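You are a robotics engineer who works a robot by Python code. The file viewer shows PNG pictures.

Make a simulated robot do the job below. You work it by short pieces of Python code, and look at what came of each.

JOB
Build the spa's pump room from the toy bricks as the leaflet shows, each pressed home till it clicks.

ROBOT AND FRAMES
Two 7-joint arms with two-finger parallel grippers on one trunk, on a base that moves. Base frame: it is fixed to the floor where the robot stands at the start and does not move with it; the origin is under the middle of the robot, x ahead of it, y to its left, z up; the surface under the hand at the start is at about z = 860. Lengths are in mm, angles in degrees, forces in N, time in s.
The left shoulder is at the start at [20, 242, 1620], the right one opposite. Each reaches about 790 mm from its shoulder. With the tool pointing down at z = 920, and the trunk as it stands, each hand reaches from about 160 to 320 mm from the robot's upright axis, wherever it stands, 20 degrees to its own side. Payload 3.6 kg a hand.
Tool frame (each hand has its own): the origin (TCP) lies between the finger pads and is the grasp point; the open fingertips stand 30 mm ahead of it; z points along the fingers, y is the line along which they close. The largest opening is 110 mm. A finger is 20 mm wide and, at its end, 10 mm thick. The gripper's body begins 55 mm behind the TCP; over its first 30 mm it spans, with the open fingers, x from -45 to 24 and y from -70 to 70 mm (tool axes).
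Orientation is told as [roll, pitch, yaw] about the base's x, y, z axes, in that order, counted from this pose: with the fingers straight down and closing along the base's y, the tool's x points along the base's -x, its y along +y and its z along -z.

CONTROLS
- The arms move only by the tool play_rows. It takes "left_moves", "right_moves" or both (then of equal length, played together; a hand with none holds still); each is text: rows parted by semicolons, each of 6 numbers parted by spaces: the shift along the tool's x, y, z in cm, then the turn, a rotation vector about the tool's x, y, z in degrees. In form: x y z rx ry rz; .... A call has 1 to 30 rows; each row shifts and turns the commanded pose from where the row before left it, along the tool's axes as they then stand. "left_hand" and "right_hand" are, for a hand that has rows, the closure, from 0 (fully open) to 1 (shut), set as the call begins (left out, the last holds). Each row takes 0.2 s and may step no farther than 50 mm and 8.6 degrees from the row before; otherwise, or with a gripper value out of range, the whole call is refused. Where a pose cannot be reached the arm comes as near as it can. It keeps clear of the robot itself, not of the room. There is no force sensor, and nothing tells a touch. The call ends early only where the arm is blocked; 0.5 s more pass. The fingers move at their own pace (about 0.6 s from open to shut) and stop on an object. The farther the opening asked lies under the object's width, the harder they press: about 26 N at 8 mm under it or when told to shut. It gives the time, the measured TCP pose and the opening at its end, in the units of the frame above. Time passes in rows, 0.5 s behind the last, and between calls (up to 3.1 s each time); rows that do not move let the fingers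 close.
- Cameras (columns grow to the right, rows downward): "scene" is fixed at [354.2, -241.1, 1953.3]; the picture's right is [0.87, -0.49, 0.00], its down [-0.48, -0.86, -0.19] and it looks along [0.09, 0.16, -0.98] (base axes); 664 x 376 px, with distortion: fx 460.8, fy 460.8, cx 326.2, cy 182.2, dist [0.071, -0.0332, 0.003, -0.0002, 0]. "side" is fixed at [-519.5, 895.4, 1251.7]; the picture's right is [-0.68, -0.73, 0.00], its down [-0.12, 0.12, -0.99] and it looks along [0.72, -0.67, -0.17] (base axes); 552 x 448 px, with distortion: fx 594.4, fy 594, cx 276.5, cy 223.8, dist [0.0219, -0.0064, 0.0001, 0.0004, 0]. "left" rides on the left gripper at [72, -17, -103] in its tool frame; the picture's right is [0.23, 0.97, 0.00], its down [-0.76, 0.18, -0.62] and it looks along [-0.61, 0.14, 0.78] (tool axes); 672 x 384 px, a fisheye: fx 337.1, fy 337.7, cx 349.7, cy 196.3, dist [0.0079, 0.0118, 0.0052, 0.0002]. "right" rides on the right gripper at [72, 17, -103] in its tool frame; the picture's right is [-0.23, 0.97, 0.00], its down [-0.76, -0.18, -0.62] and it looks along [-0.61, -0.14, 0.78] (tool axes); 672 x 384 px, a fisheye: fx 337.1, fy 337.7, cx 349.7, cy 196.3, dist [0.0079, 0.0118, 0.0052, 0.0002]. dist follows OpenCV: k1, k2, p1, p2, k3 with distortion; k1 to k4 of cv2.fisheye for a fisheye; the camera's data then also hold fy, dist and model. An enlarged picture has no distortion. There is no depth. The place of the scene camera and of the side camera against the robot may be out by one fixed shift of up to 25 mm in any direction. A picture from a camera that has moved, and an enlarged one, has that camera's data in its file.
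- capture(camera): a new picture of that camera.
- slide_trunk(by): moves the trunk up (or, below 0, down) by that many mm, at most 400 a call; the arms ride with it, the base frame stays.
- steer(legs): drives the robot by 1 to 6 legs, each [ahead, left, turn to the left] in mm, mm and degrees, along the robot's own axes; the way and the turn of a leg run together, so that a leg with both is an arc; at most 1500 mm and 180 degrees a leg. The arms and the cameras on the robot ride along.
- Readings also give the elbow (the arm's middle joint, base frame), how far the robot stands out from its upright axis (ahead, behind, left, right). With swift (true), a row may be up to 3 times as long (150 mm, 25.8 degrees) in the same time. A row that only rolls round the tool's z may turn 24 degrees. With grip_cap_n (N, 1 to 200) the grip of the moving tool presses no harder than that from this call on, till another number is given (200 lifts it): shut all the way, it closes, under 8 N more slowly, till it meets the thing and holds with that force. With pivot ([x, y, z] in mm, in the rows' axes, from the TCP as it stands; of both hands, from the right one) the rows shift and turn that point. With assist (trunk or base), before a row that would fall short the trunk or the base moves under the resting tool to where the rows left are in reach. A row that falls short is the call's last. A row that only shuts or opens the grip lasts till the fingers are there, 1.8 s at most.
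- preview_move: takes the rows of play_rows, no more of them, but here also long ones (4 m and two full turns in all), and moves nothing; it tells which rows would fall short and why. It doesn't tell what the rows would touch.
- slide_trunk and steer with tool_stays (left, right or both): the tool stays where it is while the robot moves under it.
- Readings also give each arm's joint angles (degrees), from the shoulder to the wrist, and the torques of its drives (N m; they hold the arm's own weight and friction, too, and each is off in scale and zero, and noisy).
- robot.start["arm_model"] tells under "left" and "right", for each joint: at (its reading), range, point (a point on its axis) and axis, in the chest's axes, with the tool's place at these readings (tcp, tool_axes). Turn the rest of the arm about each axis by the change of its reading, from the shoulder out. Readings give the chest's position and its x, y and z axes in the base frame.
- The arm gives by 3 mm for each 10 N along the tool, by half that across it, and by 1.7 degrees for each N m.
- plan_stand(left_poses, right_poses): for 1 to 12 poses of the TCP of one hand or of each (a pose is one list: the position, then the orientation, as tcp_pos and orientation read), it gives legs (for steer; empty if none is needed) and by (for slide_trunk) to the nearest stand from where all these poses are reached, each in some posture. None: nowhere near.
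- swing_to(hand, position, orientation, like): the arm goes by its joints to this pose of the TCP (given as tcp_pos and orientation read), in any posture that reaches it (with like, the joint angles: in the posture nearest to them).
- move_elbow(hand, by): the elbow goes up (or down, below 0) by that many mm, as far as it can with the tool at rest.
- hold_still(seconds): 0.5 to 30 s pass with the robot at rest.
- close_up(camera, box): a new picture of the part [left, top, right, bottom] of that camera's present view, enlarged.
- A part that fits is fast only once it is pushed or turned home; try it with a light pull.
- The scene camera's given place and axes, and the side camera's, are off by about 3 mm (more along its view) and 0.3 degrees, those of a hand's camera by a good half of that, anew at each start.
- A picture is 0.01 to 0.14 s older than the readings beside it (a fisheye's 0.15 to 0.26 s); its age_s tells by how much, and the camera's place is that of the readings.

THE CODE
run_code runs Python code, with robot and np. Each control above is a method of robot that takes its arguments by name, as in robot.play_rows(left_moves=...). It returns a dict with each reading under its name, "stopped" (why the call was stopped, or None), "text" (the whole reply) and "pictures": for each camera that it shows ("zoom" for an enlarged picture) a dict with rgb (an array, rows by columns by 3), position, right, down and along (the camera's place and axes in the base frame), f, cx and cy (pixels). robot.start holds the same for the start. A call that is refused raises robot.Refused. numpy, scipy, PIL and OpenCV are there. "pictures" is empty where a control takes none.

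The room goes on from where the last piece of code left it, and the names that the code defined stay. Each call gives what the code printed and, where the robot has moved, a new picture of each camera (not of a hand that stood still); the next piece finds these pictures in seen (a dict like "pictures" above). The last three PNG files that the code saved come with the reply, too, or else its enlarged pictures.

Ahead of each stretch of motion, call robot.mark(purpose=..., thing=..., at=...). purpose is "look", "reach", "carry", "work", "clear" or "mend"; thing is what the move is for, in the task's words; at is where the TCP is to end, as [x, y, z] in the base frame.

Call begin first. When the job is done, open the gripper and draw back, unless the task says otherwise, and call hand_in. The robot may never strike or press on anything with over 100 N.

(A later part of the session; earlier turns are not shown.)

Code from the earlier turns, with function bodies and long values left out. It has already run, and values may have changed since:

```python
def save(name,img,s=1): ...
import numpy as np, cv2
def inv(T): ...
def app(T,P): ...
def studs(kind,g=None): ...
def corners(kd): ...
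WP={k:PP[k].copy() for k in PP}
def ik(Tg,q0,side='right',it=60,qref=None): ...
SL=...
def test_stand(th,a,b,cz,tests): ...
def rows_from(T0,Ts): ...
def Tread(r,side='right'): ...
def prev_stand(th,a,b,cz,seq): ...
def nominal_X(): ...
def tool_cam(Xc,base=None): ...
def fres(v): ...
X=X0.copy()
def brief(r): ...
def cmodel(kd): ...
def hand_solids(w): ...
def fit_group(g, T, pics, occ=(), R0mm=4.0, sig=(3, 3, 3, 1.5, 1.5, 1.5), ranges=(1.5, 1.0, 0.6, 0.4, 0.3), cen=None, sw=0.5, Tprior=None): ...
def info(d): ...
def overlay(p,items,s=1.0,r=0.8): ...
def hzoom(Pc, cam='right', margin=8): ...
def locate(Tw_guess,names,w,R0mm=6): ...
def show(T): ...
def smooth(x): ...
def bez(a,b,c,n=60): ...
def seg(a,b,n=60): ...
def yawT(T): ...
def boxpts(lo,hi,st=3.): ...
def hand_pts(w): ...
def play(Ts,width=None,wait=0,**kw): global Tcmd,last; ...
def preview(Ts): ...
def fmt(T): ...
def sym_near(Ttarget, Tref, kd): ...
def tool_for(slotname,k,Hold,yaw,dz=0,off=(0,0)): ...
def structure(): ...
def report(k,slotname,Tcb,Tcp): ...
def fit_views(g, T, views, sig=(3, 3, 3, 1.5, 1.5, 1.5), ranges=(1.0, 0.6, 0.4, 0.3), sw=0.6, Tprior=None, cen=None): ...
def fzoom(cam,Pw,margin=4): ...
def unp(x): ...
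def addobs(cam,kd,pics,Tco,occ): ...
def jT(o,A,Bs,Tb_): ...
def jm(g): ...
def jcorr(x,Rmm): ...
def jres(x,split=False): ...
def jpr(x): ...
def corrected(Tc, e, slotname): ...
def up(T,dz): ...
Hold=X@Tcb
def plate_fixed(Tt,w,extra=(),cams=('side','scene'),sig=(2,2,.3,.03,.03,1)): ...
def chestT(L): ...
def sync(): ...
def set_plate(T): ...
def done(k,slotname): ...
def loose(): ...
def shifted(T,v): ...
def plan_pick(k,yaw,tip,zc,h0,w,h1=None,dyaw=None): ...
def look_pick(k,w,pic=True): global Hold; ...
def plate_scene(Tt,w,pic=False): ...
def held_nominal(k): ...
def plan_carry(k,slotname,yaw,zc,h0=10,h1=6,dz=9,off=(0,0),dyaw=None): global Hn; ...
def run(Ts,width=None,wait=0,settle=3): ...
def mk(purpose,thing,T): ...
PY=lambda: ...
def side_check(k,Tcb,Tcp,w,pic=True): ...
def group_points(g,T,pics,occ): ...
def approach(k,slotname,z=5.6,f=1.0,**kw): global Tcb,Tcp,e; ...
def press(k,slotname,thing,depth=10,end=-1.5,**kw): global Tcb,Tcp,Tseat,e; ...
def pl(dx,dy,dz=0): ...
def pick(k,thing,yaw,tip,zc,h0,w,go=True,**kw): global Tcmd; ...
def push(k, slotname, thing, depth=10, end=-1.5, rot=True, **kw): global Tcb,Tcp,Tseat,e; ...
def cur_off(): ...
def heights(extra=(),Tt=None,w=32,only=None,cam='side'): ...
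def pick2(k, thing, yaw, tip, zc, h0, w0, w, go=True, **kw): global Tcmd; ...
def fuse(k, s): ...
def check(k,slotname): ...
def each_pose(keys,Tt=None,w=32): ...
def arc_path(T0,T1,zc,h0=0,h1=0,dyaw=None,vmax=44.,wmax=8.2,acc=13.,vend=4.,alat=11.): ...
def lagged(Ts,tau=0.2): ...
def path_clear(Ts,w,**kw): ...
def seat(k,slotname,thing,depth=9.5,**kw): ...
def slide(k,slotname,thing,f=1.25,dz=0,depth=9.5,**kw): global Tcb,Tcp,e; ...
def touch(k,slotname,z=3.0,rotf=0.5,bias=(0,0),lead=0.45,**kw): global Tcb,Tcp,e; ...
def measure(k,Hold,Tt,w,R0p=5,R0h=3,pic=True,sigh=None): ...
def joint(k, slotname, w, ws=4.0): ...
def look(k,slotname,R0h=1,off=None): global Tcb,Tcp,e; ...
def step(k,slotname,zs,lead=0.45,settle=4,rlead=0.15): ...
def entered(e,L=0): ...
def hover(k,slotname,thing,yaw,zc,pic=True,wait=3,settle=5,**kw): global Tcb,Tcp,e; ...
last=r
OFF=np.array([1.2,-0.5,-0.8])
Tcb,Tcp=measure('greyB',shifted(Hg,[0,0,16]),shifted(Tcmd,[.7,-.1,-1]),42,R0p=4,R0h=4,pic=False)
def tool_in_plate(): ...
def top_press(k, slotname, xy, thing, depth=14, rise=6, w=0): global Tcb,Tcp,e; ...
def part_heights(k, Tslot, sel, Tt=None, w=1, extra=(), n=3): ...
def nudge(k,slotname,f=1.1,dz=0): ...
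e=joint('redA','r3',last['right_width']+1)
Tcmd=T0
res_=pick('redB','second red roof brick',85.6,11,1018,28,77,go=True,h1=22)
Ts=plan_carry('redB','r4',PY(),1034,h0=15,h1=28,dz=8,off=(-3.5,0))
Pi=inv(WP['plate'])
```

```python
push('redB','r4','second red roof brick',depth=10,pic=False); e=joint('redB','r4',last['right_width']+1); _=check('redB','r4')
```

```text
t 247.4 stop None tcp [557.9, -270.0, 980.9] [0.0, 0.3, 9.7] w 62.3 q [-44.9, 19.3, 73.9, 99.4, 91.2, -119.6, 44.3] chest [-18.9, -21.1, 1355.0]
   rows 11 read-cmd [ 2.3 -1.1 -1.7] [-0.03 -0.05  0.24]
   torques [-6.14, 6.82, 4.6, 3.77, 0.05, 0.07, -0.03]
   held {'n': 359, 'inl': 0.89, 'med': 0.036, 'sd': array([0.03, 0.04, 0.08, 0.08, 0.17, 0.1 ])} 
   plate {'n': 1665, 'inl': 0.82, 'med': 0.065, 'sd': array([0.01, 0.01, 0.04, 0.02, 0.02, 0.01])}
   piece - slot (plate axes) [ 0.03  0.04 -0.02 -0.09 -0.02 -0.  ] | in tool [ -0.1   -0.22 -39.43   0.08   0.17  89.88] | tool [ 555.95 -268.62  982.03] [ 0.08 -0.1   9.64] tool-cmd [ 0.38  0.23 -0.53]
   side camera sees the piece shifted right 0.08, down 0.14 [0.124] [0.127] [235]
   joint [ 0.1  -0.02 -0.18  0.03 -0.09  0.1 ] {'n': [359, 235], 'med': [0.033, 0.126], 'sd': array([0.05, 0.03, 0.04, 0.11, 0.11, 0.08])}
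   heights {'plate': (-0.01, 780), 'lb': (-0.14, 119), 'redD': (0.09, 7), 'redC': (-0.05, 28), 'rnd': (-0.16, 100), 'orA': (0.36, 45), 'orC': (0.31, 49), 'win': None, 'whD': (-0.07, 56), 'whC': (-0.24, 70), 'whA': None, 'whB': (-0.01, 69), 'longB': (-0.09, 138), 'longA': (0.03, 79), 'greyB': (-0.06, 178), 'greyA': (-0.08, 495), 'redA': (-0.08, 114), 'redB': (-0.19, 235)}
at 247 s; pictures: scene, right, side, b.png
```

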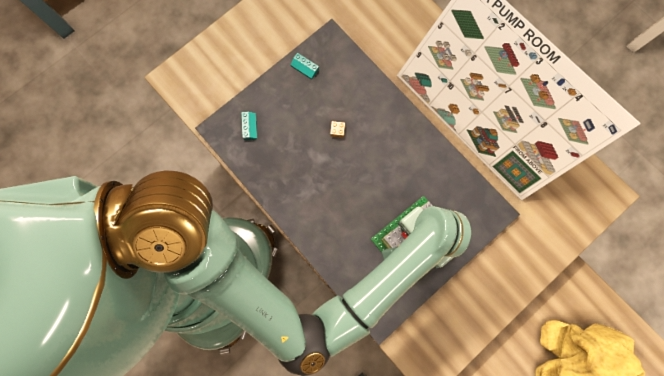

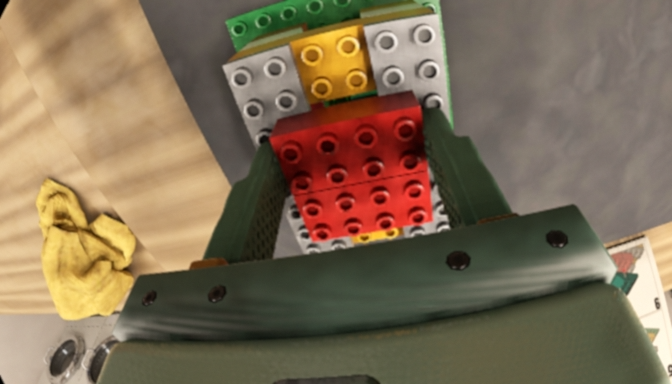

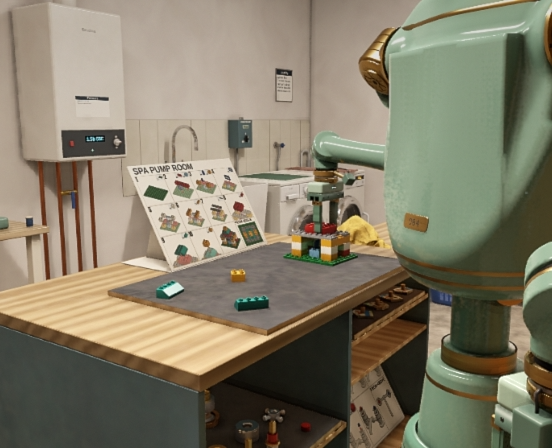

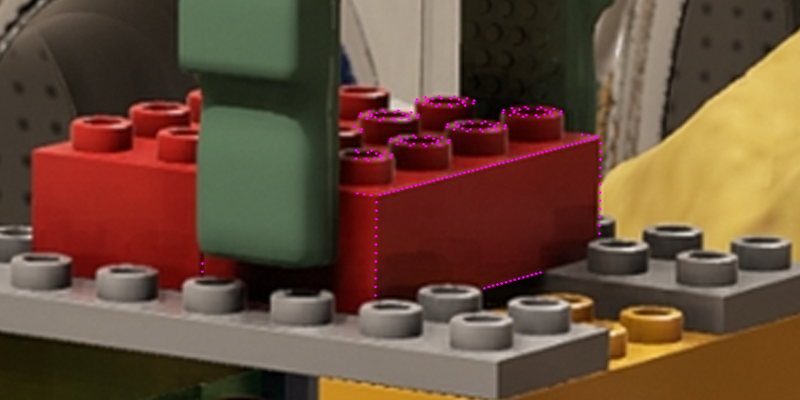

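```python
done('redB','r4')
T0=Tcmd.copy();Tcmd=up(T0,1.0);Ts=plan_pick('tealB',-24.9,6.5,1020,26,77,h1=22);Tcmd=T0
print(np.array([np.r_[T[:3,3],yawT(T)] for T in Ts]).round(1)); print(preview(Ts))
q=np.array(last['right_joint angles'])
try:
    for T in Ts:
        o=ik(T,q); q=o[0] if isinstance(o,tuple) else o
    print(np.round(q,1))
except Exception as ex: print(ex)
```

```text
plan 19 rows [362.91 159.06 909.52] [  0.    0.  -24.9] {'redA': (8.2, 8.2, 0.6), 'greyB': (6.0, 6.0, 0.0), 'greyA': (6.0, 6.0, 0.0), 'redB': (6.0, 6.0, 0.0), 'tealB': (6.7, 5.9, 18.8)}
[[ 555.6 -268.9  996.1    9.5]
 [ 555.6 -268.9 1009.8    9.4]
 [ 553.3 -263.8 1017.3    9.1]
 [ 545.3 -246.1 1020.     8.2]
 [ 532.  -216.4 1020.     6.4]
 [ 514.5 -177.7 1020.     3.6]
 [ 496.8 -138.4 1020.     0.5]
 [ 479.1  -99.  1020.    -3. ]
 [ 461.4  -59.6 1020.    -6.5]
 [ 443.6  -20.3 1020.   -10.1]
 [ 425.9   19.1 1018.9  -13.7]
 [ 408.3   58.2 1014.6  -17. ]
 [ 391.2   96.3 1005.5  -20. ]
 [ 377.4  126.9  990.8  -22.2]
 [ 368.4  146.7  972.   -23.6]
 [ 363.9  156.9  949.9  -24.4]
 [ 362.9  159.   932.1  -24.9]
 [ 362.9  159.1  917.1  -24.9]
 [ 362.9  159.1  909.5  -24.9]]
True
[ -14.3  147.   105.8    9.6  164.  -164.   167.9]
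at 247 s; pictures: scene, side
```

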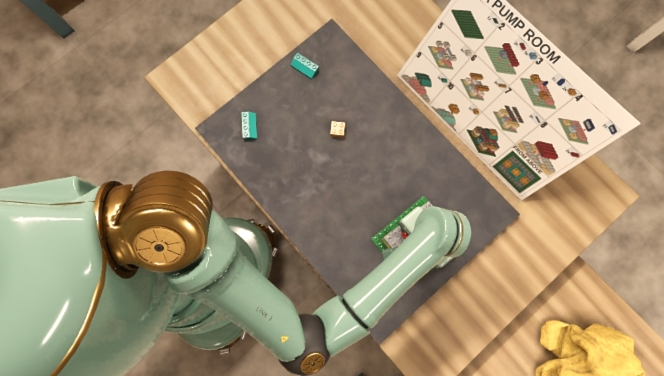

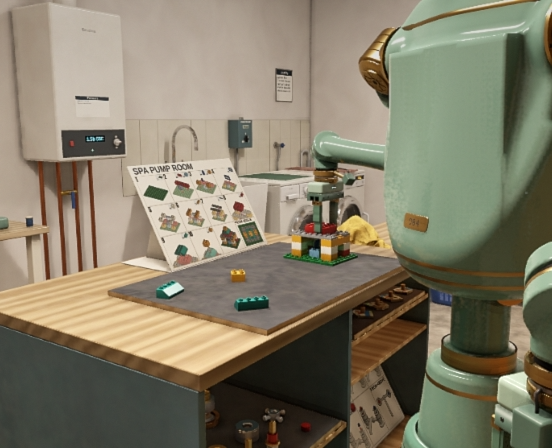

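```python
res_=pick('tealB','teal roof slope',-24.9,6.5,1020,26,77,go=True,h1=22); print(Hold.round(2))
```

```text
plan 19 rows [362.91 159.06 909.52] [  0.    0.  -24.9] {'redA': (8.2, 8.2, 0.6), 'greyB': (6.0, 6.0, 0.0), 'greyA': (6.0, 6.0, 0.0), 'redB': (6.0, 6.0, 0.0), 'tealB': (6.7, 5.9, 18.8)}
t 252.6 stop None tcp [365.0, 157.1, 904.3] [-0.4, -0.3, -24.7] w 76.9 q [-3.1, 34.1, -15.0, 112.1, 70.9, -117.8, 159.9] chest [-19.0, -22.1, 1356.9]
   rows 24 read-cmd [ 2.1 -2.  -5.2] [-0.4 -0.3  0.2]
   pick {'n': 380, 'inl': 0.88, 'med': 0.03, 'sd': array([0.03, 0.06, 0.1 , 0.09, 0.16, 0.1 ])} in tool [  0.94   0.48 -34.45   0.41  -0.18  89.78] tool-cmd [-0.03 -0.35 -2.85]
   plate by scene {'n': 4139, 'inl': 0.83, 'med': 0.162, 'sd': array([0.03, 0.03, 0.05, 0.02, 0.02, 0.03])} moved [ 0.18 -0.02  0.01  0.01  0.    0.06]
[[-0.    1.   -0.01 -0.94]
 [ 1.    0.   -0.    0.48]
 [-0.   -0.01 -1.   34.45]
 [ 0.    0.    0.    1.  ]]
at 253 s; pictures: scene, right, side, a.png
```

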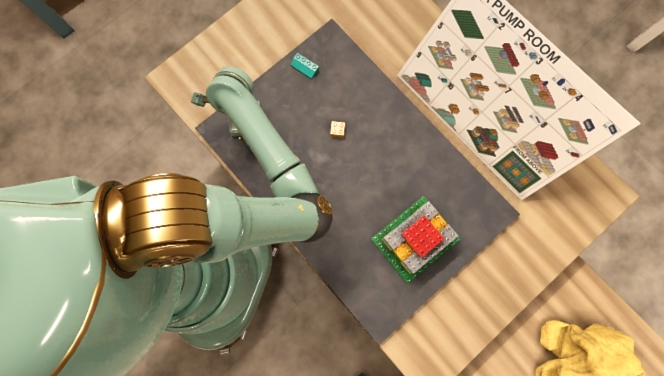

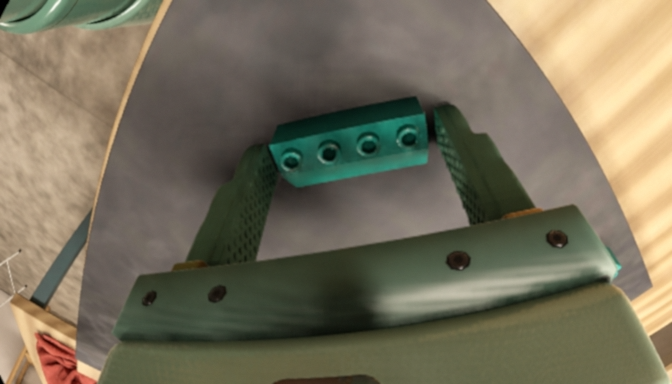

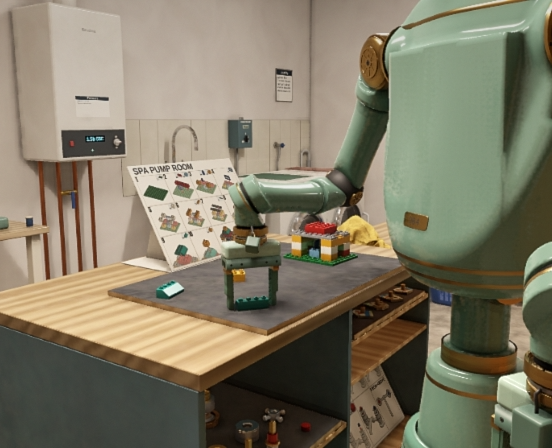

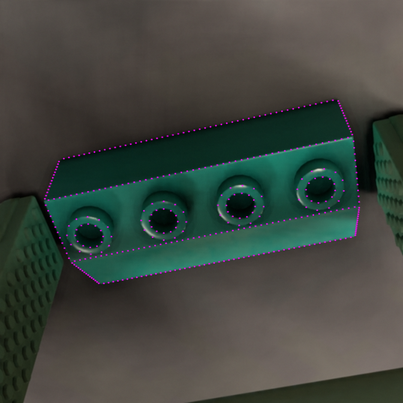

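```python
set_plate(res_[0])
Ts=plan_carry('tealB','t1',PY(),1033,h0=15,h1=14,dz=8)
Pi=inv(WP['plate'])
print(np.array([np.r_[T[:3,3],yawT(T),(Pi@shifted(T,OFF)@Hold)[:3,3]] for T in Ts]).round(1)); print(preview(Ts))
print(app(Pi@shifted(Ts[-1],OFF)@Hold,np.array([[*s[:2],19.2] for s in studs('slope')])).round(1))
```

```text
plan 18 rows [ 585.53 -263.16 1005.07] [0.   0.   9.58] w 64 {'redA': (3.9, 4.3, 21.0), 'redB': (5.2, 5.5, 21.0)}
[[ 362.9  159.1  922.   -24.9 -133.1  453.3   14.5]
 [ 364.3  156.4  947.3  -24.3 -132.2  450.4   39.8]
 [ 370.1  145.4  972.7  -23.4 -128.3  438.6   65.3]
 [ 381.3  124.2  994.7  -21.8 -120.8  415.9   87.3]
 [ 398.7   91.2 1012.7  -19.3 -109.1  380.5  105.2]
 [ 418.3   54.1 1023.6  -16.3  -96.   340.7  116.1]
 [ 438.3   16.1 1029.6  -13.   -82.6  300.   122.1]
 [ 458.5  -22.2 1032.4   -9.5  -69.1  258.9  124.9]
 [ 478.7  -60.5 1033.    -6.   -55.5  217.8  125.5]
 [ 498.9  -98.9 1033.    -2.5  -42.   176.7  125.5]
 [ 519.1 -137.3 1033.     0.9  -28.4  135.5  125.5]
 [ 539.3 -175.4 1033.     3.9  -15.    94.6  125.5]
 [ 556.6 -208.3 1033.     6.3   -3.4   59.3  125.5]
 [ 570.1 -234.  1033.     7.9    5.7   31.8  125.5]
 [ 579.8 -252.4 1031.1    8.9   12.2   12.   123.6]
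 [ 584.9 -261.9 1024.4    9.4   15.6    1.8  116.9]
 [ 585.5 -263.2 1012.9    9.6   16.     0.5  105.4]
 [ 585.5 -263.2 1005.1    9.6   16.     0.5   97.6]]
True
[[  8.  -23.5 116.8]
 [  8.1  -7.5 116.8]
 [  8.2   8.5 116.9]
 [  8.2  24.5 116.9]]
at 253 s; pictures: scene, side
```

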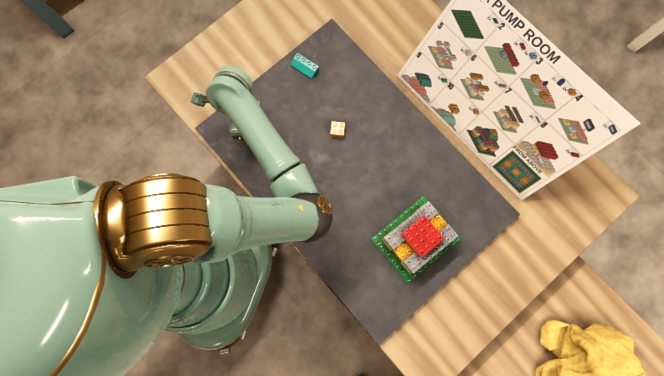

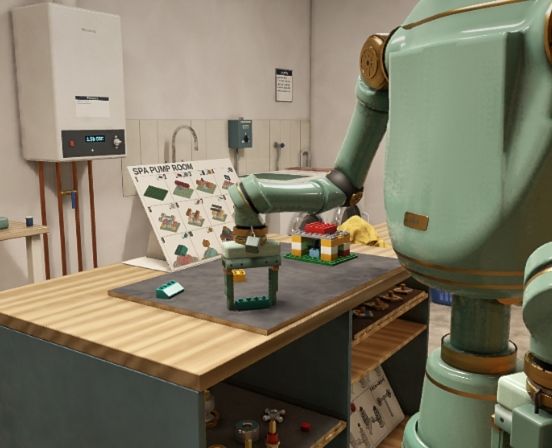

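```python
hover('tealB','t1','teal roof slope',PY(),1033,h0=15,h1=14,dz=8,wait=3)
```

```text
plan 18 rows [ 585.53 -263.16 1005.07] [0.   0.   9.58] w 64 {'redA': (3.9, 4.3, 21.0), 'redB': (5.2, 5.5, 21.0)}
t 258.2 stop None tcp [587.5, -263.8, 1001.7] [-0.2, 0.1, 9.4] w 62.7 q [-40.7, 24.1, 76.8, 95.9, 93.5, -127.4, 47.7] chest [-19.0, -22.4, 1356.9]
   rows 26 read-cmd [ 2.  -0.6 -3.4] [-0.2   0.1  -0.18]
   held {'n': 341, 'inl': 0.81, 'med': 0.043, 'sd': array([0.03, 0.05, 0.09, 0.06, 0.14, 0.08])} 
   plate {'n': 1365, 'inl': 0.85, 'med': 0.047, 'sd': array([0.01, 0.01, 0.04, 0.02, 0.03, 0.02])}
   piece - slot (plate axes) [-0.82  0.92  8.04  0.15  0.36 -0.05] | in tool [  0.86  -0.15 -33.74   0.6   -0.21  90.02] | tool [ 585.67 -262.72 1003.6 ] [-0.06 -0.24  9.51] tool-cmd [ 0.15  0.44 -1.47]
   joint [-0.91  0.86  8.2   0.06  0.31 -0.05] {'n': [341, 247], 'med': [0.046, 0.136], 'sd': array([0.05, 0.03, 0.04, 0.09, 0.09, 0.07])}
   side camera sees the piece shifted right 0.22, down -0.14 [0.132] [0.153] [246]
at 258 s; pictures: scene, right, side, a.png
```

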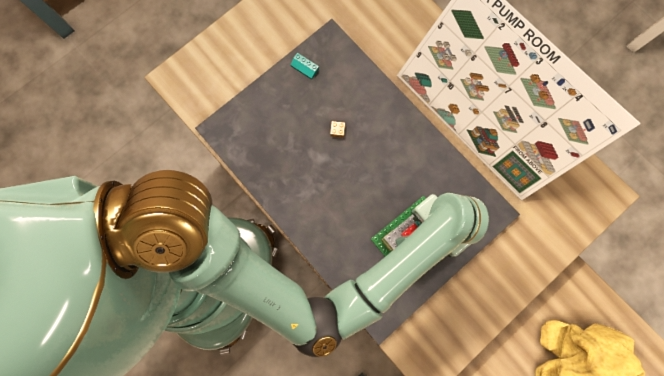

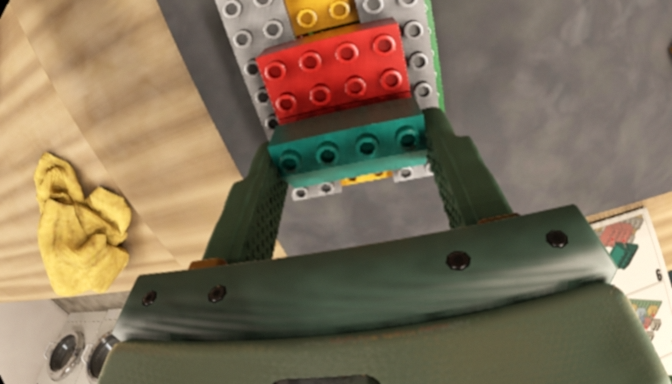

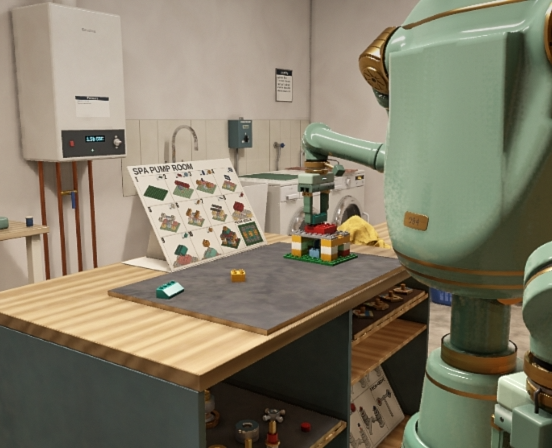

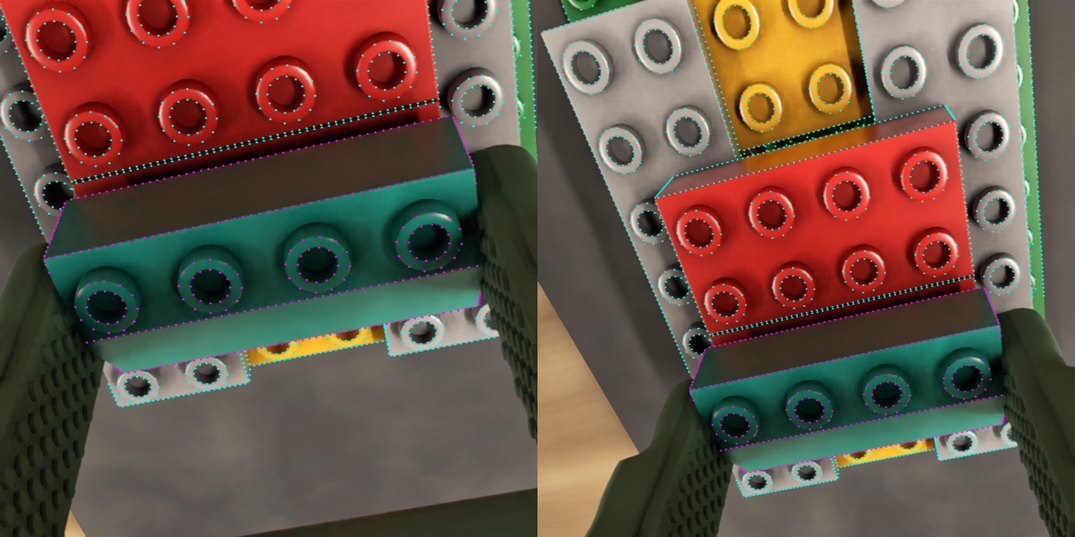

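```python
step('tealB','t1',[6.5,5.0,3.8,3.0],lead=0.4,settle=3); print(entered(e,24))
```

```text
t 259.7 stop None tcp [588.6, -264.9, 997.8] [-0.3, 0.1, 9.7] w 62.7 q [-40.0, 24.1, 76.6, 95.0, 92.1, -126.6, 46.3] chest [-19.3, -22.3, 1357.0]
   rows 7 read-cmd [ 2.4 -1.3 -2.1] [-0.3   0.16  0.12]
   held {'n': 341, 'inl': 0.83, 'med': 0.038, 'sd': array([0.03, 0.05, 0.09, 0.06, 0.15, 0.08])} 
   plate {'n': 1369, 'inl': 0.86, 'med': 0.045, 'sd': array([0.01, 0.01, 0.03, 0.02, 0.03, 0.02])}
   piece - slot (plate axes) [ 0.12 -0.07  3.24 -0.06  0.3   0.03] | in tool [  0.9   -0.21 -33.77   0.58  -0.06  89.97] | tool [ 586.68 -263.44  998.83] [-0.13 -0.28  9.65] tool-cmd [ 0.49  0.2  -1.04]
   joint [ 0.09 -0.13  3.32  0.07  0.24  0.13] {'n': [355, 245], 'med': [0.045, 0.146], 'sd': array([0.04, 0.03, 0.04, 0.09, 0.09, 0.07])}
True
at 260 s; pictures: scene, right, side, 1052_zoom.png, 1053_zoom.png, 1054_zoom.png
```

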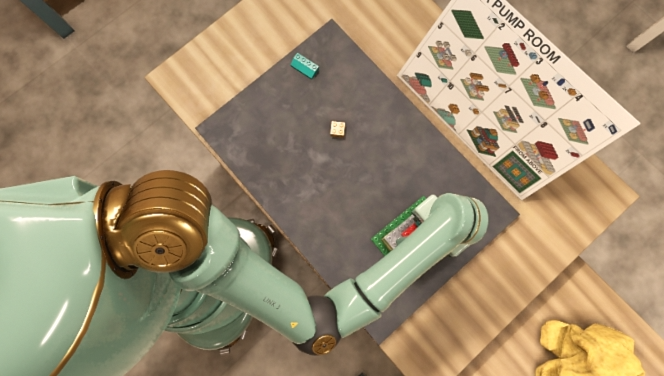

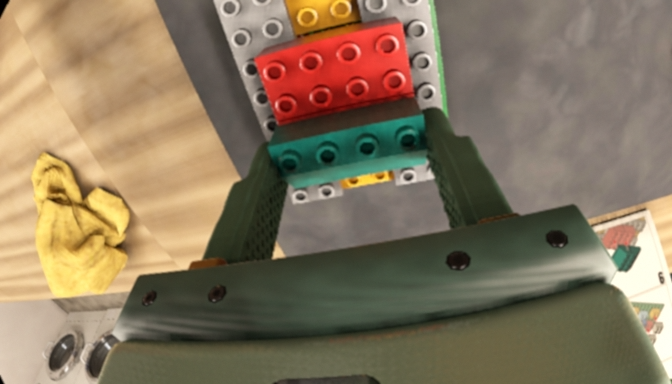

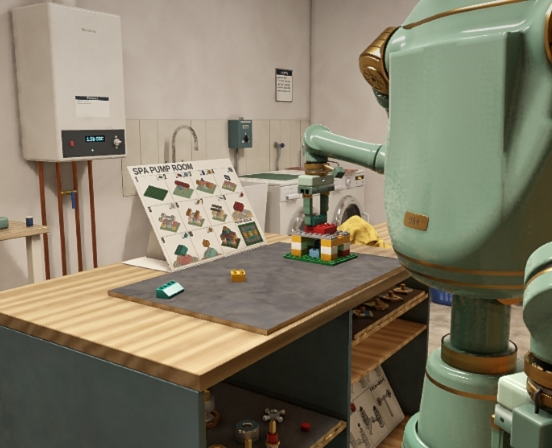

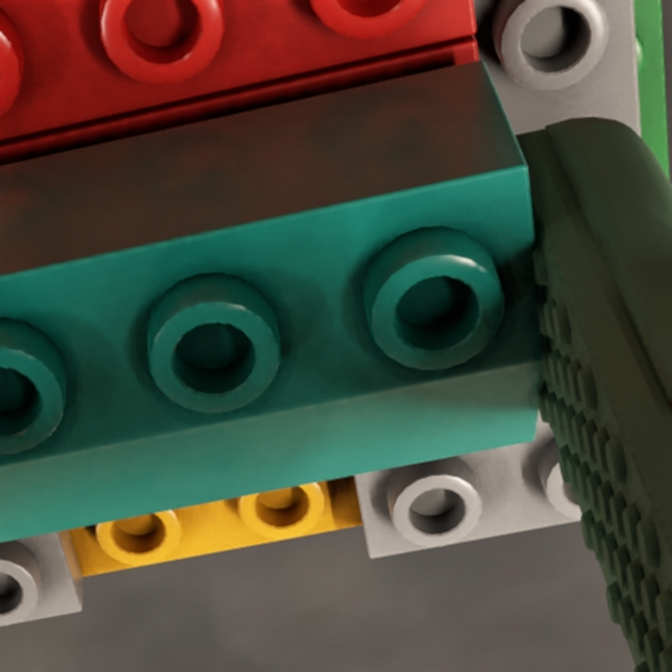

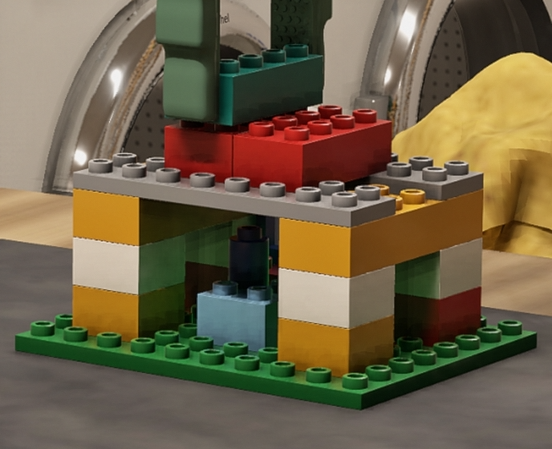

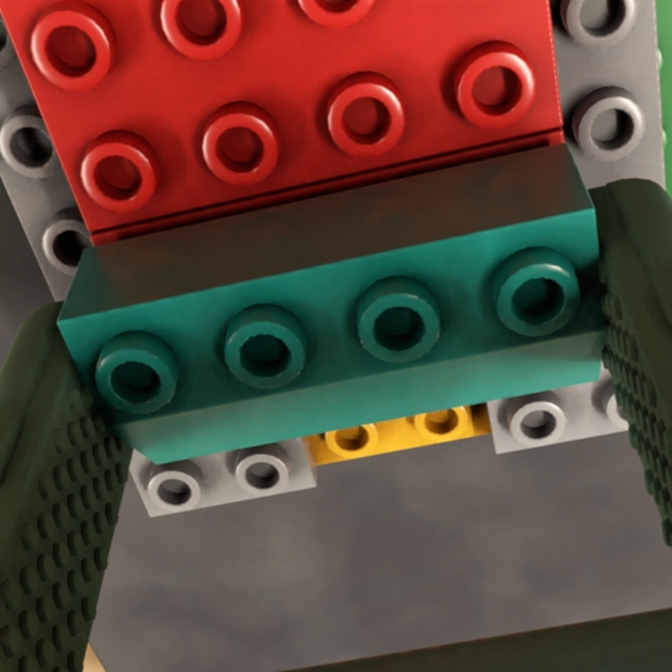

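```python
push('tealB','t1','teal roof slope',depth=13,pic=False); e=joint('tealB','t1',last['right_width']+1); _=check('tealB','t1')
```

```text
t 262.0 stop None tcp [589.3, -265.0, 993.6] [-0.5, -0.2, 9.7] w 62.7 q [-38.8, 23.7, 76.7, 94.8, 90.8, -126.8, 45.7] chest [-19.4, -21.3, 1357.1]
   rows 11 read-cmd [ 3.2 -1.4 -1.5] [-0.44  0.06  0.12]
   torques [-4.14, 8.75, 3.54, 3.99, 0.45, 0.44, 0.02]
   held {'n': 340, 'inl': 0.84, 'med': 0.044, 'sd': array([0.05, 0.06, 0.11, 0.06, 0.17, 0.1 ])} 
   plate {'n': 1337, 'inl': 0.86, 'med': 0.042, 'sd': array([0.01, 0.01, 0.04, 0.02, 0.03, 0.02])}
   piece - slot (plate axes) [-0.43  0.4   0.8   0.49  0.49  0.37] | in tool [  0.24   0.25 -32.67   1.01  -0.79  90.24] | tool [ 586.64 -263.35  995.29] [-0.3  -0.52  9.71] tool-cmd [0.58 0.27 0.24]
   side camera sees the piece shifted right -0.24, down -0.09 [0.128] [0.248] [181]
   joint [-0.62  0.53  0.98  0.    0.6   0.06] {'n': [339, 183], 'med': [0.043, 0.244], 'sd': array([0.07, 0.04, 0.06, 0.09, 0.13, 0.08])}
   heights {'plate': (-0.04, 780), 'lb': (-0.16, 119), 'redD': (0.08, 7), 'redC': (0.02, 28), 'rnd': (-0.11, 100), 'orA': (0.32, 45), 'orC': (0.31, 49), 'win': None, 'whD': (-0.05, 57), 'whC': (-0.25, 72), 'whA': None, 'whB': (0.25, 65), 'longB': (-0.06, 138), 'longA': (0.09, 79), 'greyB': (-0.03, 178), 'greyA': (-0.05, 495), 'redA': (0.0, 12), 'redB': (-0.1, 333), 'tealB': (-0.06, 166)}
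at 262 s; pictures: scene, right, side, b.png
```

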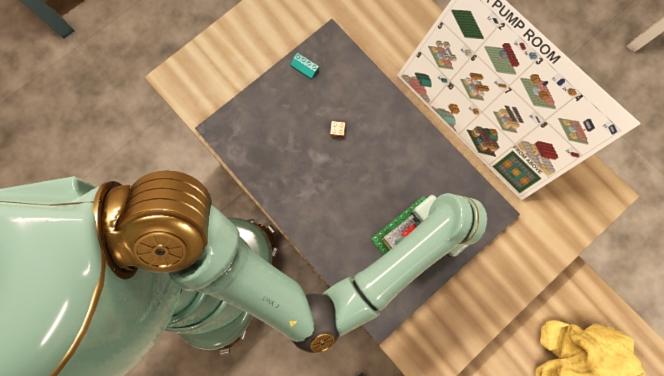

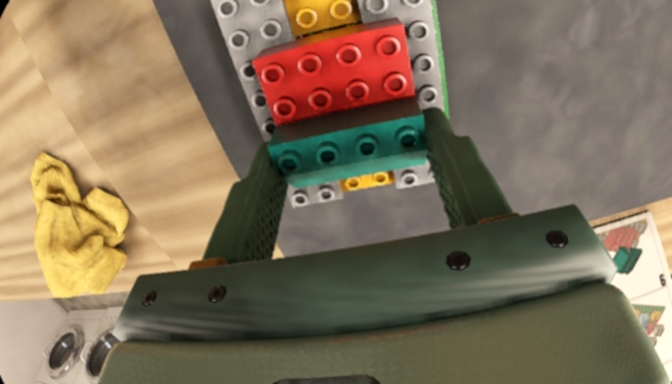

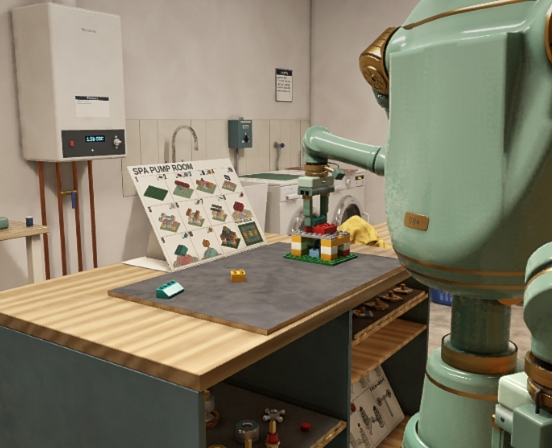

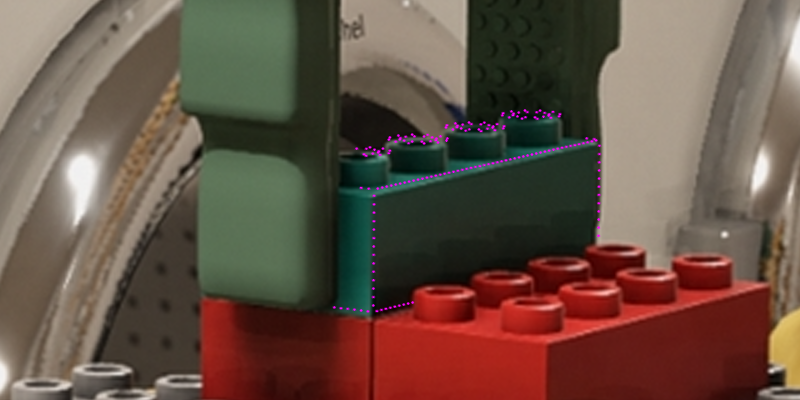

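```python
Tt=WP['plate']@inv(Tcp)@inv(X)
Hh=inv(Tt)@WP['plate']@SL['t1']
Tcb,Tcp=measure('tealB',Hh,Tt,63.8,R0p=1,R0h=0.3,pic=True);e=report('tealB','t1',Tcb,Tcp);e=joint('tealB','t1',63.8)
part_heights('tealB',SL['t1'],{'front':lambda P:P[:,0]>5,'back':lambda P:P[:,0]<-5},Tt,63.8,extra=[('tealB',SL['t1'])])
Pw=app(WP['plate']@SL['t1'],corners('slope'))
p=fzoom('side',Pw,0);save('b.png',p['rgb'],2)
```

```text
held {'n': 341, 'inl': 0.85, 'med': 0.041, 'sd': array([0.05, 0.06, 0.11, 0.06, 0.17, 0.1 ])} 
   plate {'n': 1340, 'inl': 0.86, 'med': 0.041, 'sd': array([0.01, 0.01, 0.04, 0.02, 0.03, 0.02])}
   piece - slot (plate axes) [-0.45  0.42  0.84  0.55  0.48  0.38] | in tool [  0.24   0.27 -32.69   1.01  -0.85  90.25] | tool [ 586.63 -263.36  995.36] [-0.29 -0.53  9.71] tool-cmd [0.56 0.26 0.31]
   joint [-0.6   0.5   0.98  0.03  0.59  0.07] {'n': [339, 183], 'med': [0.041, 0.242], 'sd': array([0.07, 0.04, 0.06, 0.09, 0.13, 0.09])}
   tealB {'front': [(-0.03, 69), (0.16, 48)], 'back': [(-0.02, 69), (0.18, 63)]}
at 262 s; pictures: a.png, b.png
```

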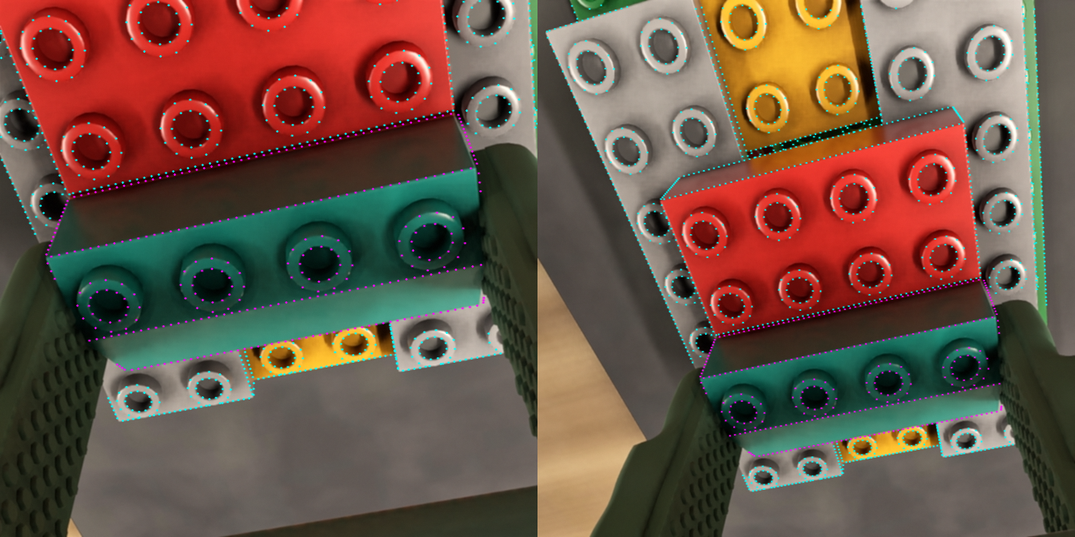

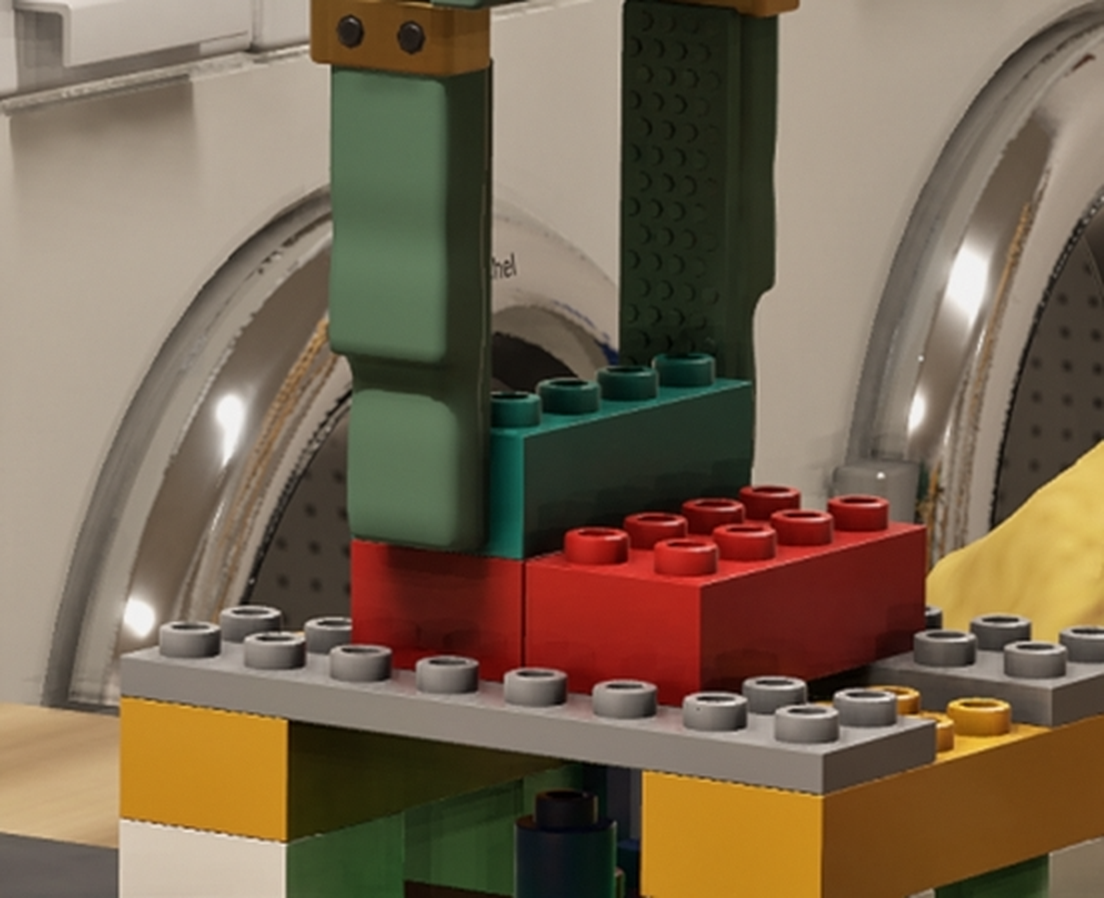

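```python
done('tealB','t1')
T0=Tcmd.copy();Tcmd=up(T0,1.0);Ts=plan_pick('tealA',26.8,7.6,1040,32,77,h1=22);Tcmd=T0
print(np.array([np.r_[T[:3,3],yawT(T)] for T in Ts]).round(1)); print(preview(Ts)); print(WP['plate'].round(2))
```

```text
plan 20 rows [551.39 228.25 910.62] [ 0.   0.  26.8] {'redA': (7.1, 7.1, 0.0), 'redB': (9.2, 9.2, 0.0), 'tealB': (6.1, 6.1, 0.0), 'tealA': (6.7, 5.8, 19.9)}
[[ 586.1 -263.6 1008.8    9.6]
 [ 586.1 -263.6 1025.3    9.6]
 [ 585.9 -260.8 1034.6    9.7]
 [ 584.8 -245.6 1039.7   10. ]
 [ 582.8 -216.6 1040.    10.8]
 [ 579.9 -176.  1040.    11.9]
 [ 576.9 -132.9 1040.    13.4]
 [ 573.8  -89.9 1040.    14.9]
 [ 570.8  -46.8 1040.    16.6]
 [ 567.7   -3.7 1040.    18.3]
 [ 564.7   39.3 1038.8   20. ]
 [ 561.7   82.2 1035.1   21.7]
 [ 558.7  124.6 1027.8   23.2]
 [ 555.8  165.2 1014.9   24.6]
 [ 553.6  196.9  996.7   25.6]
 [ 552.2  216.8  974.7   26.2]
 [ 551.5  226.4  950.9   26.6]
 [ 551.4  228.2  933.2   26.8]
 [ 551.4  228.2  918.2   26.8]
 [ 551.4  228.2  910.6   26.8]]
True
[[   0.99   -0.17    0.    571.87]
 [   0.17    0.99    0.   -266.17]
 [   0.      0.      1.    872.22]
 [   0.      0.      0.      1.  ]]
at 262 s; pictures: scene, side
```

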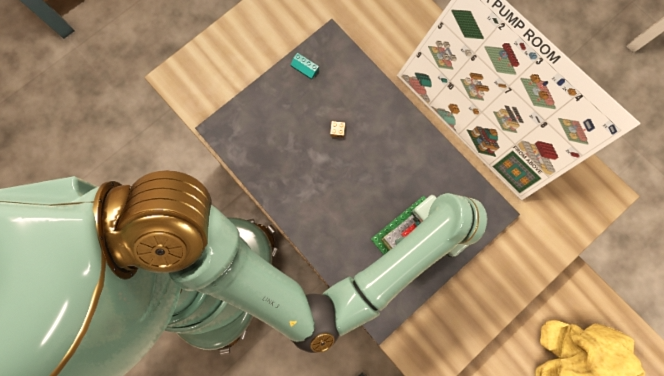

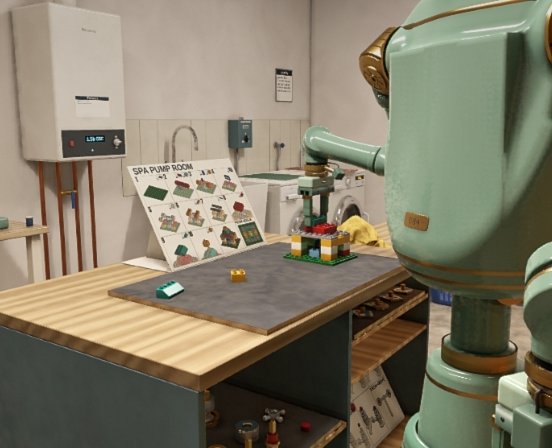

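```python
res_=pick('tealA','second teal roof slope',26.8,7.6,1040,32,77,go=True,h1=22); print(Hold.round(2))
_=heights(only=['tealB','redA','redB','greyA','greyB'])
part_heights('tealB',SL['t1'],{'front':lambda P:P[:,0]>5,'back':lambda P:P[:,0]<-5,'low':lambda P:P[:,1]<-2})
save('b.png',fzoom('side',app(WP['plate']@SL['t1'],corners('slope')),0)['rgb'],1.6)
```

```text
plan 20 rows [551.39 228.25 910.62] [ 0.   0.  26.8] {'redA': (7.1, 7.1, 0.0), 'redB': (9.2, 9.2, 0.0), 'tealB': (6.1, 6.1, 0.0), 'tealA': (6.7, 5.8, 19.9)}
t 267.4 stop None tcp [552.8, 225.8, 905.1] [-0.2, 0.1, 26.7] w 76.8 q [22.6, 38.1, -12.6, 70.3, 73.3, -105.9, 75.4] chest [-18.9, -20.8, 1356.7]
   rows 25 read-cmd [ 1.4 -2.4 -5.5] [-0.2  0.1 -0.1]
   pick {'n': 356, 'inl': 0.84, 'med': 0.047, 'sd': array([0.04, 0.06, 0.11, 0.21, 0.24, 0.14])} in tool [  1.77  -0.14 -34.44   0.02   0.18 -89.92] tool-cmd [-0.48 -1.07 -3.96]
   plate by scene {'n': 4259, 'inl': 0.8, 'med': 0.17, 'sd': array([0.03, 0.03, 0.05, 0.02, 0.02, 0.03])} moved [ 0.26 -0.    0.01  0.02  0.   -0.01]
[[-0.   -1.    0.   -1.77]
 [-1.    0.   -0.   -0.14]
 [ 0.   -0.   -1.   34.44]
 [ 0.    0.    0.    1.  ]]
   heights {'greyB': (-0.04, 178), 'greyA': (-0.04, 495), 'redA': (0.01, 19), 'redB': (-0.1, 333), 'tealB': (0.04, 249)}
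   tealB {'front': [(0.06, 134), (0.24, 61)], 'back': [(0.08, 78), (0.17, 63)], 'low': [(0.26, 9), None]}
at 267 s; pictures: scene, right, side, a.png, b.png
```

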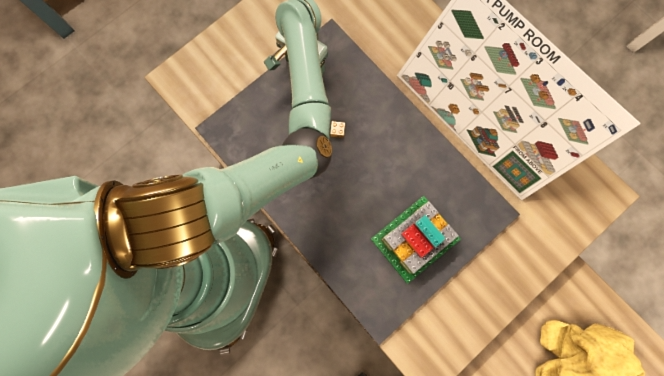

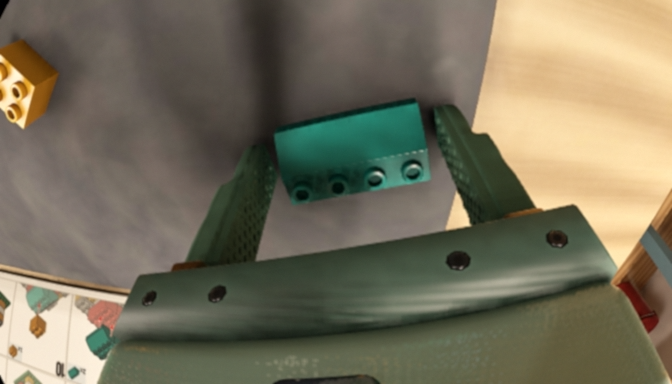

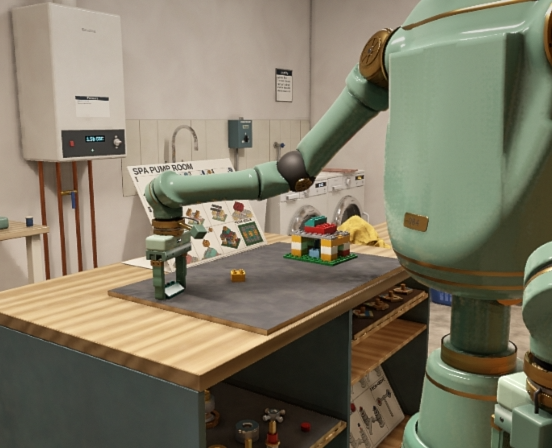

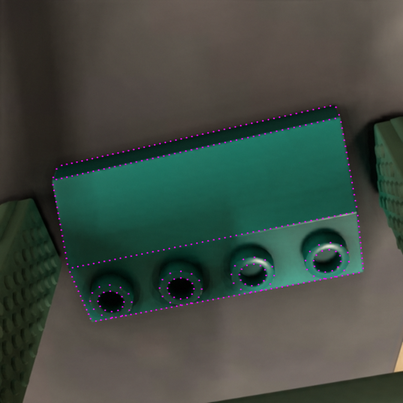

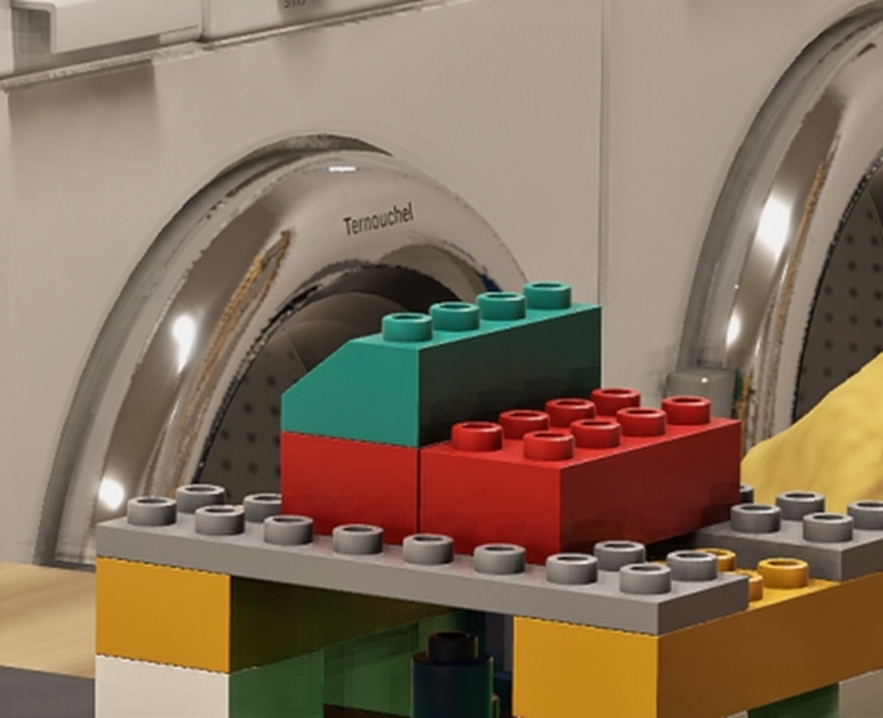

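```python
set_plate(res_[0])
Ts=plan_carry('tealA','t2',PY(),1046,h0=15,h1=28,dz=8,off=(-3.3,0))
Pi=inv(WP['plate'])
print(np.array([np.r_[T[:3,3],yawT(T),(Pi@shifted(T,OFF)@Hold)[:3,3]] for T in Ts]).round(1)); print(preview(Ts))
print(app(Pi@shifted(Ts[-1],OFF)@Hold,np.array([[*s[:2],19.2] for s in studs('slope')])).round(1))
```

```text
plan 20 rows [ 550.15 -269.13 1005.06] [0.   0.   9.58] w 64 {'redA': (7.8, 8.1, 23.0), 'redB': (3.9, 4.3, 23.0), 'tealB': (3.7, 3.5, 19.8)}
[[ 551.4  228.2  922.6   26.8   64.7  490.6   15.2]
 [ 551.4  226.   947.4   26.6   64.3  488.4   39.9]
 [ 551.4  215.   974.7   26.1   62.4  477.6   67.2]
 [ 551.3  194.1  998.3   25.4   58.9  457.    90.8]
 [ 551.2  160.9 1018.3   24.4   53.3  424.2  110.8]
 [ 551.1  121.  1031.8   23.    46.6  384.8  124.4]
 [ 551.    79.5 1039.8   21.5   39.6  343.9  132.3]
 [ 550.9   37.5 1044.1   19.9   32.5  302.4  136.7]
 [ 550.8   -4.7 1045.9   18.3   25.4  260.8  138.4]
 [ 550.7  -46.9 1046.    16.7   18.2  219.1  138.5]
 [ 550.6  -89.1 1046.    15.1   11.1  177.4  138.5]
 [ 550.5 -131.4 1046.    13.5    4.   135.8  138.5]
 [ 550.4 -173.1 1046.    12.1   -3.1   94.6  138.5]
 [ 550.3 -208.8 1046.    11.1   -9.1   59.4  138.5]
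 [ 550.2 -236.6 1046.    10.4  -13.8   31.9  138.5]
 [ 550.2 -256.7 1044.5    9.9  -17.2   12.1  137. ]
 [ 550.2 -267.5 1038.5    9.7  -19.     1.4  131. ]
 [ 550.2 -269.1 1027.2    9.6  -19.3   -0.1  119.7]
 [ 550.2 -269.1 1012.3    9.6  -19.3   -0.1  104.8]
 [ 550.2 -269.1 1005.1    9.6  -19.3   -0.1   97.6]]
True
[[-11.3  23.8 116.9]
 [-11.3   7.8 116.8]
 [-11.3  -8.2 116.8]
 [-11.3 -24.2 116.7]]
at 267 s; pictures: scene, side
```

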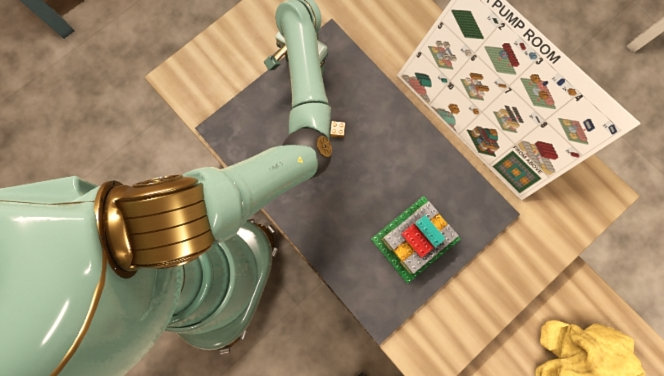

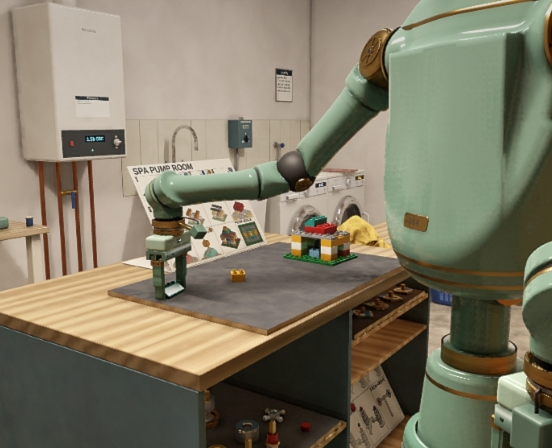

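```python
hover('tealA','t2','second teal roof slope',PY(),1046,h0=15,h1=28,dz=8,off=(-3.3,0),wait=3)
```

```text
plan 20 rows [ 550.15 -269.13 1005.06] [0.   0.   9.58] w 64 {'redA': (7.8, 8.1, 23.0), 'redB': (3.9, 4.3, 23.0), 'tealB': (3.7, 3.5, 19.8)}
t 273.4 stop None tcp [550.8, -270.4, 1001.1] [-0.2, -0.2, 10.0] w 62.6 q [-42.1, 17.7, 78.0, 103.0, 94.2, -128.6, 47.9] chest [-19.5, -21.6, 1358.2]
   rows 28 read-cmd [ 0.6 -1.3 -4. ] [-0.2  -0.2   0.42]
   held {'n': 317, 'inl': 0.93, 'med': 0.026, 'sd': array([0.04, 0.05, 0.08, 0.18, 0.22, 0.12])} 
   plate {'n': 1897, 'inl': 0.8, 'med': 0.076, 'sd': array([0.01, 0.01, 0.03, 0.02, 0.02, 0.01])}
   piece - slot (plate axes) [-3.85  0.88  5.94  0.11 -0.41  0.53] | in tool [  1.81  -0.13 -34.46   0.02   0.23 -89.83] | tool [ 550.36 -268.72 1002.21] [-0.13 -0.39  9.94] tool-cmd [ 0.2   0.42 -2.84]
   joint [-4.    0.88  6.05 -0.15 -0.01  0.43] {'n': [317, 218], 'med': [0.038, 0.136], 'sd': array([0.06, 0.04, 0.04, 0.17, 0.08, 0.08])}
   side camera sees the piece shifted right -0.15, down -0.17 [0.128] [0.15] [218]
at 273 s; pictures: scene, right, side, a.png
```

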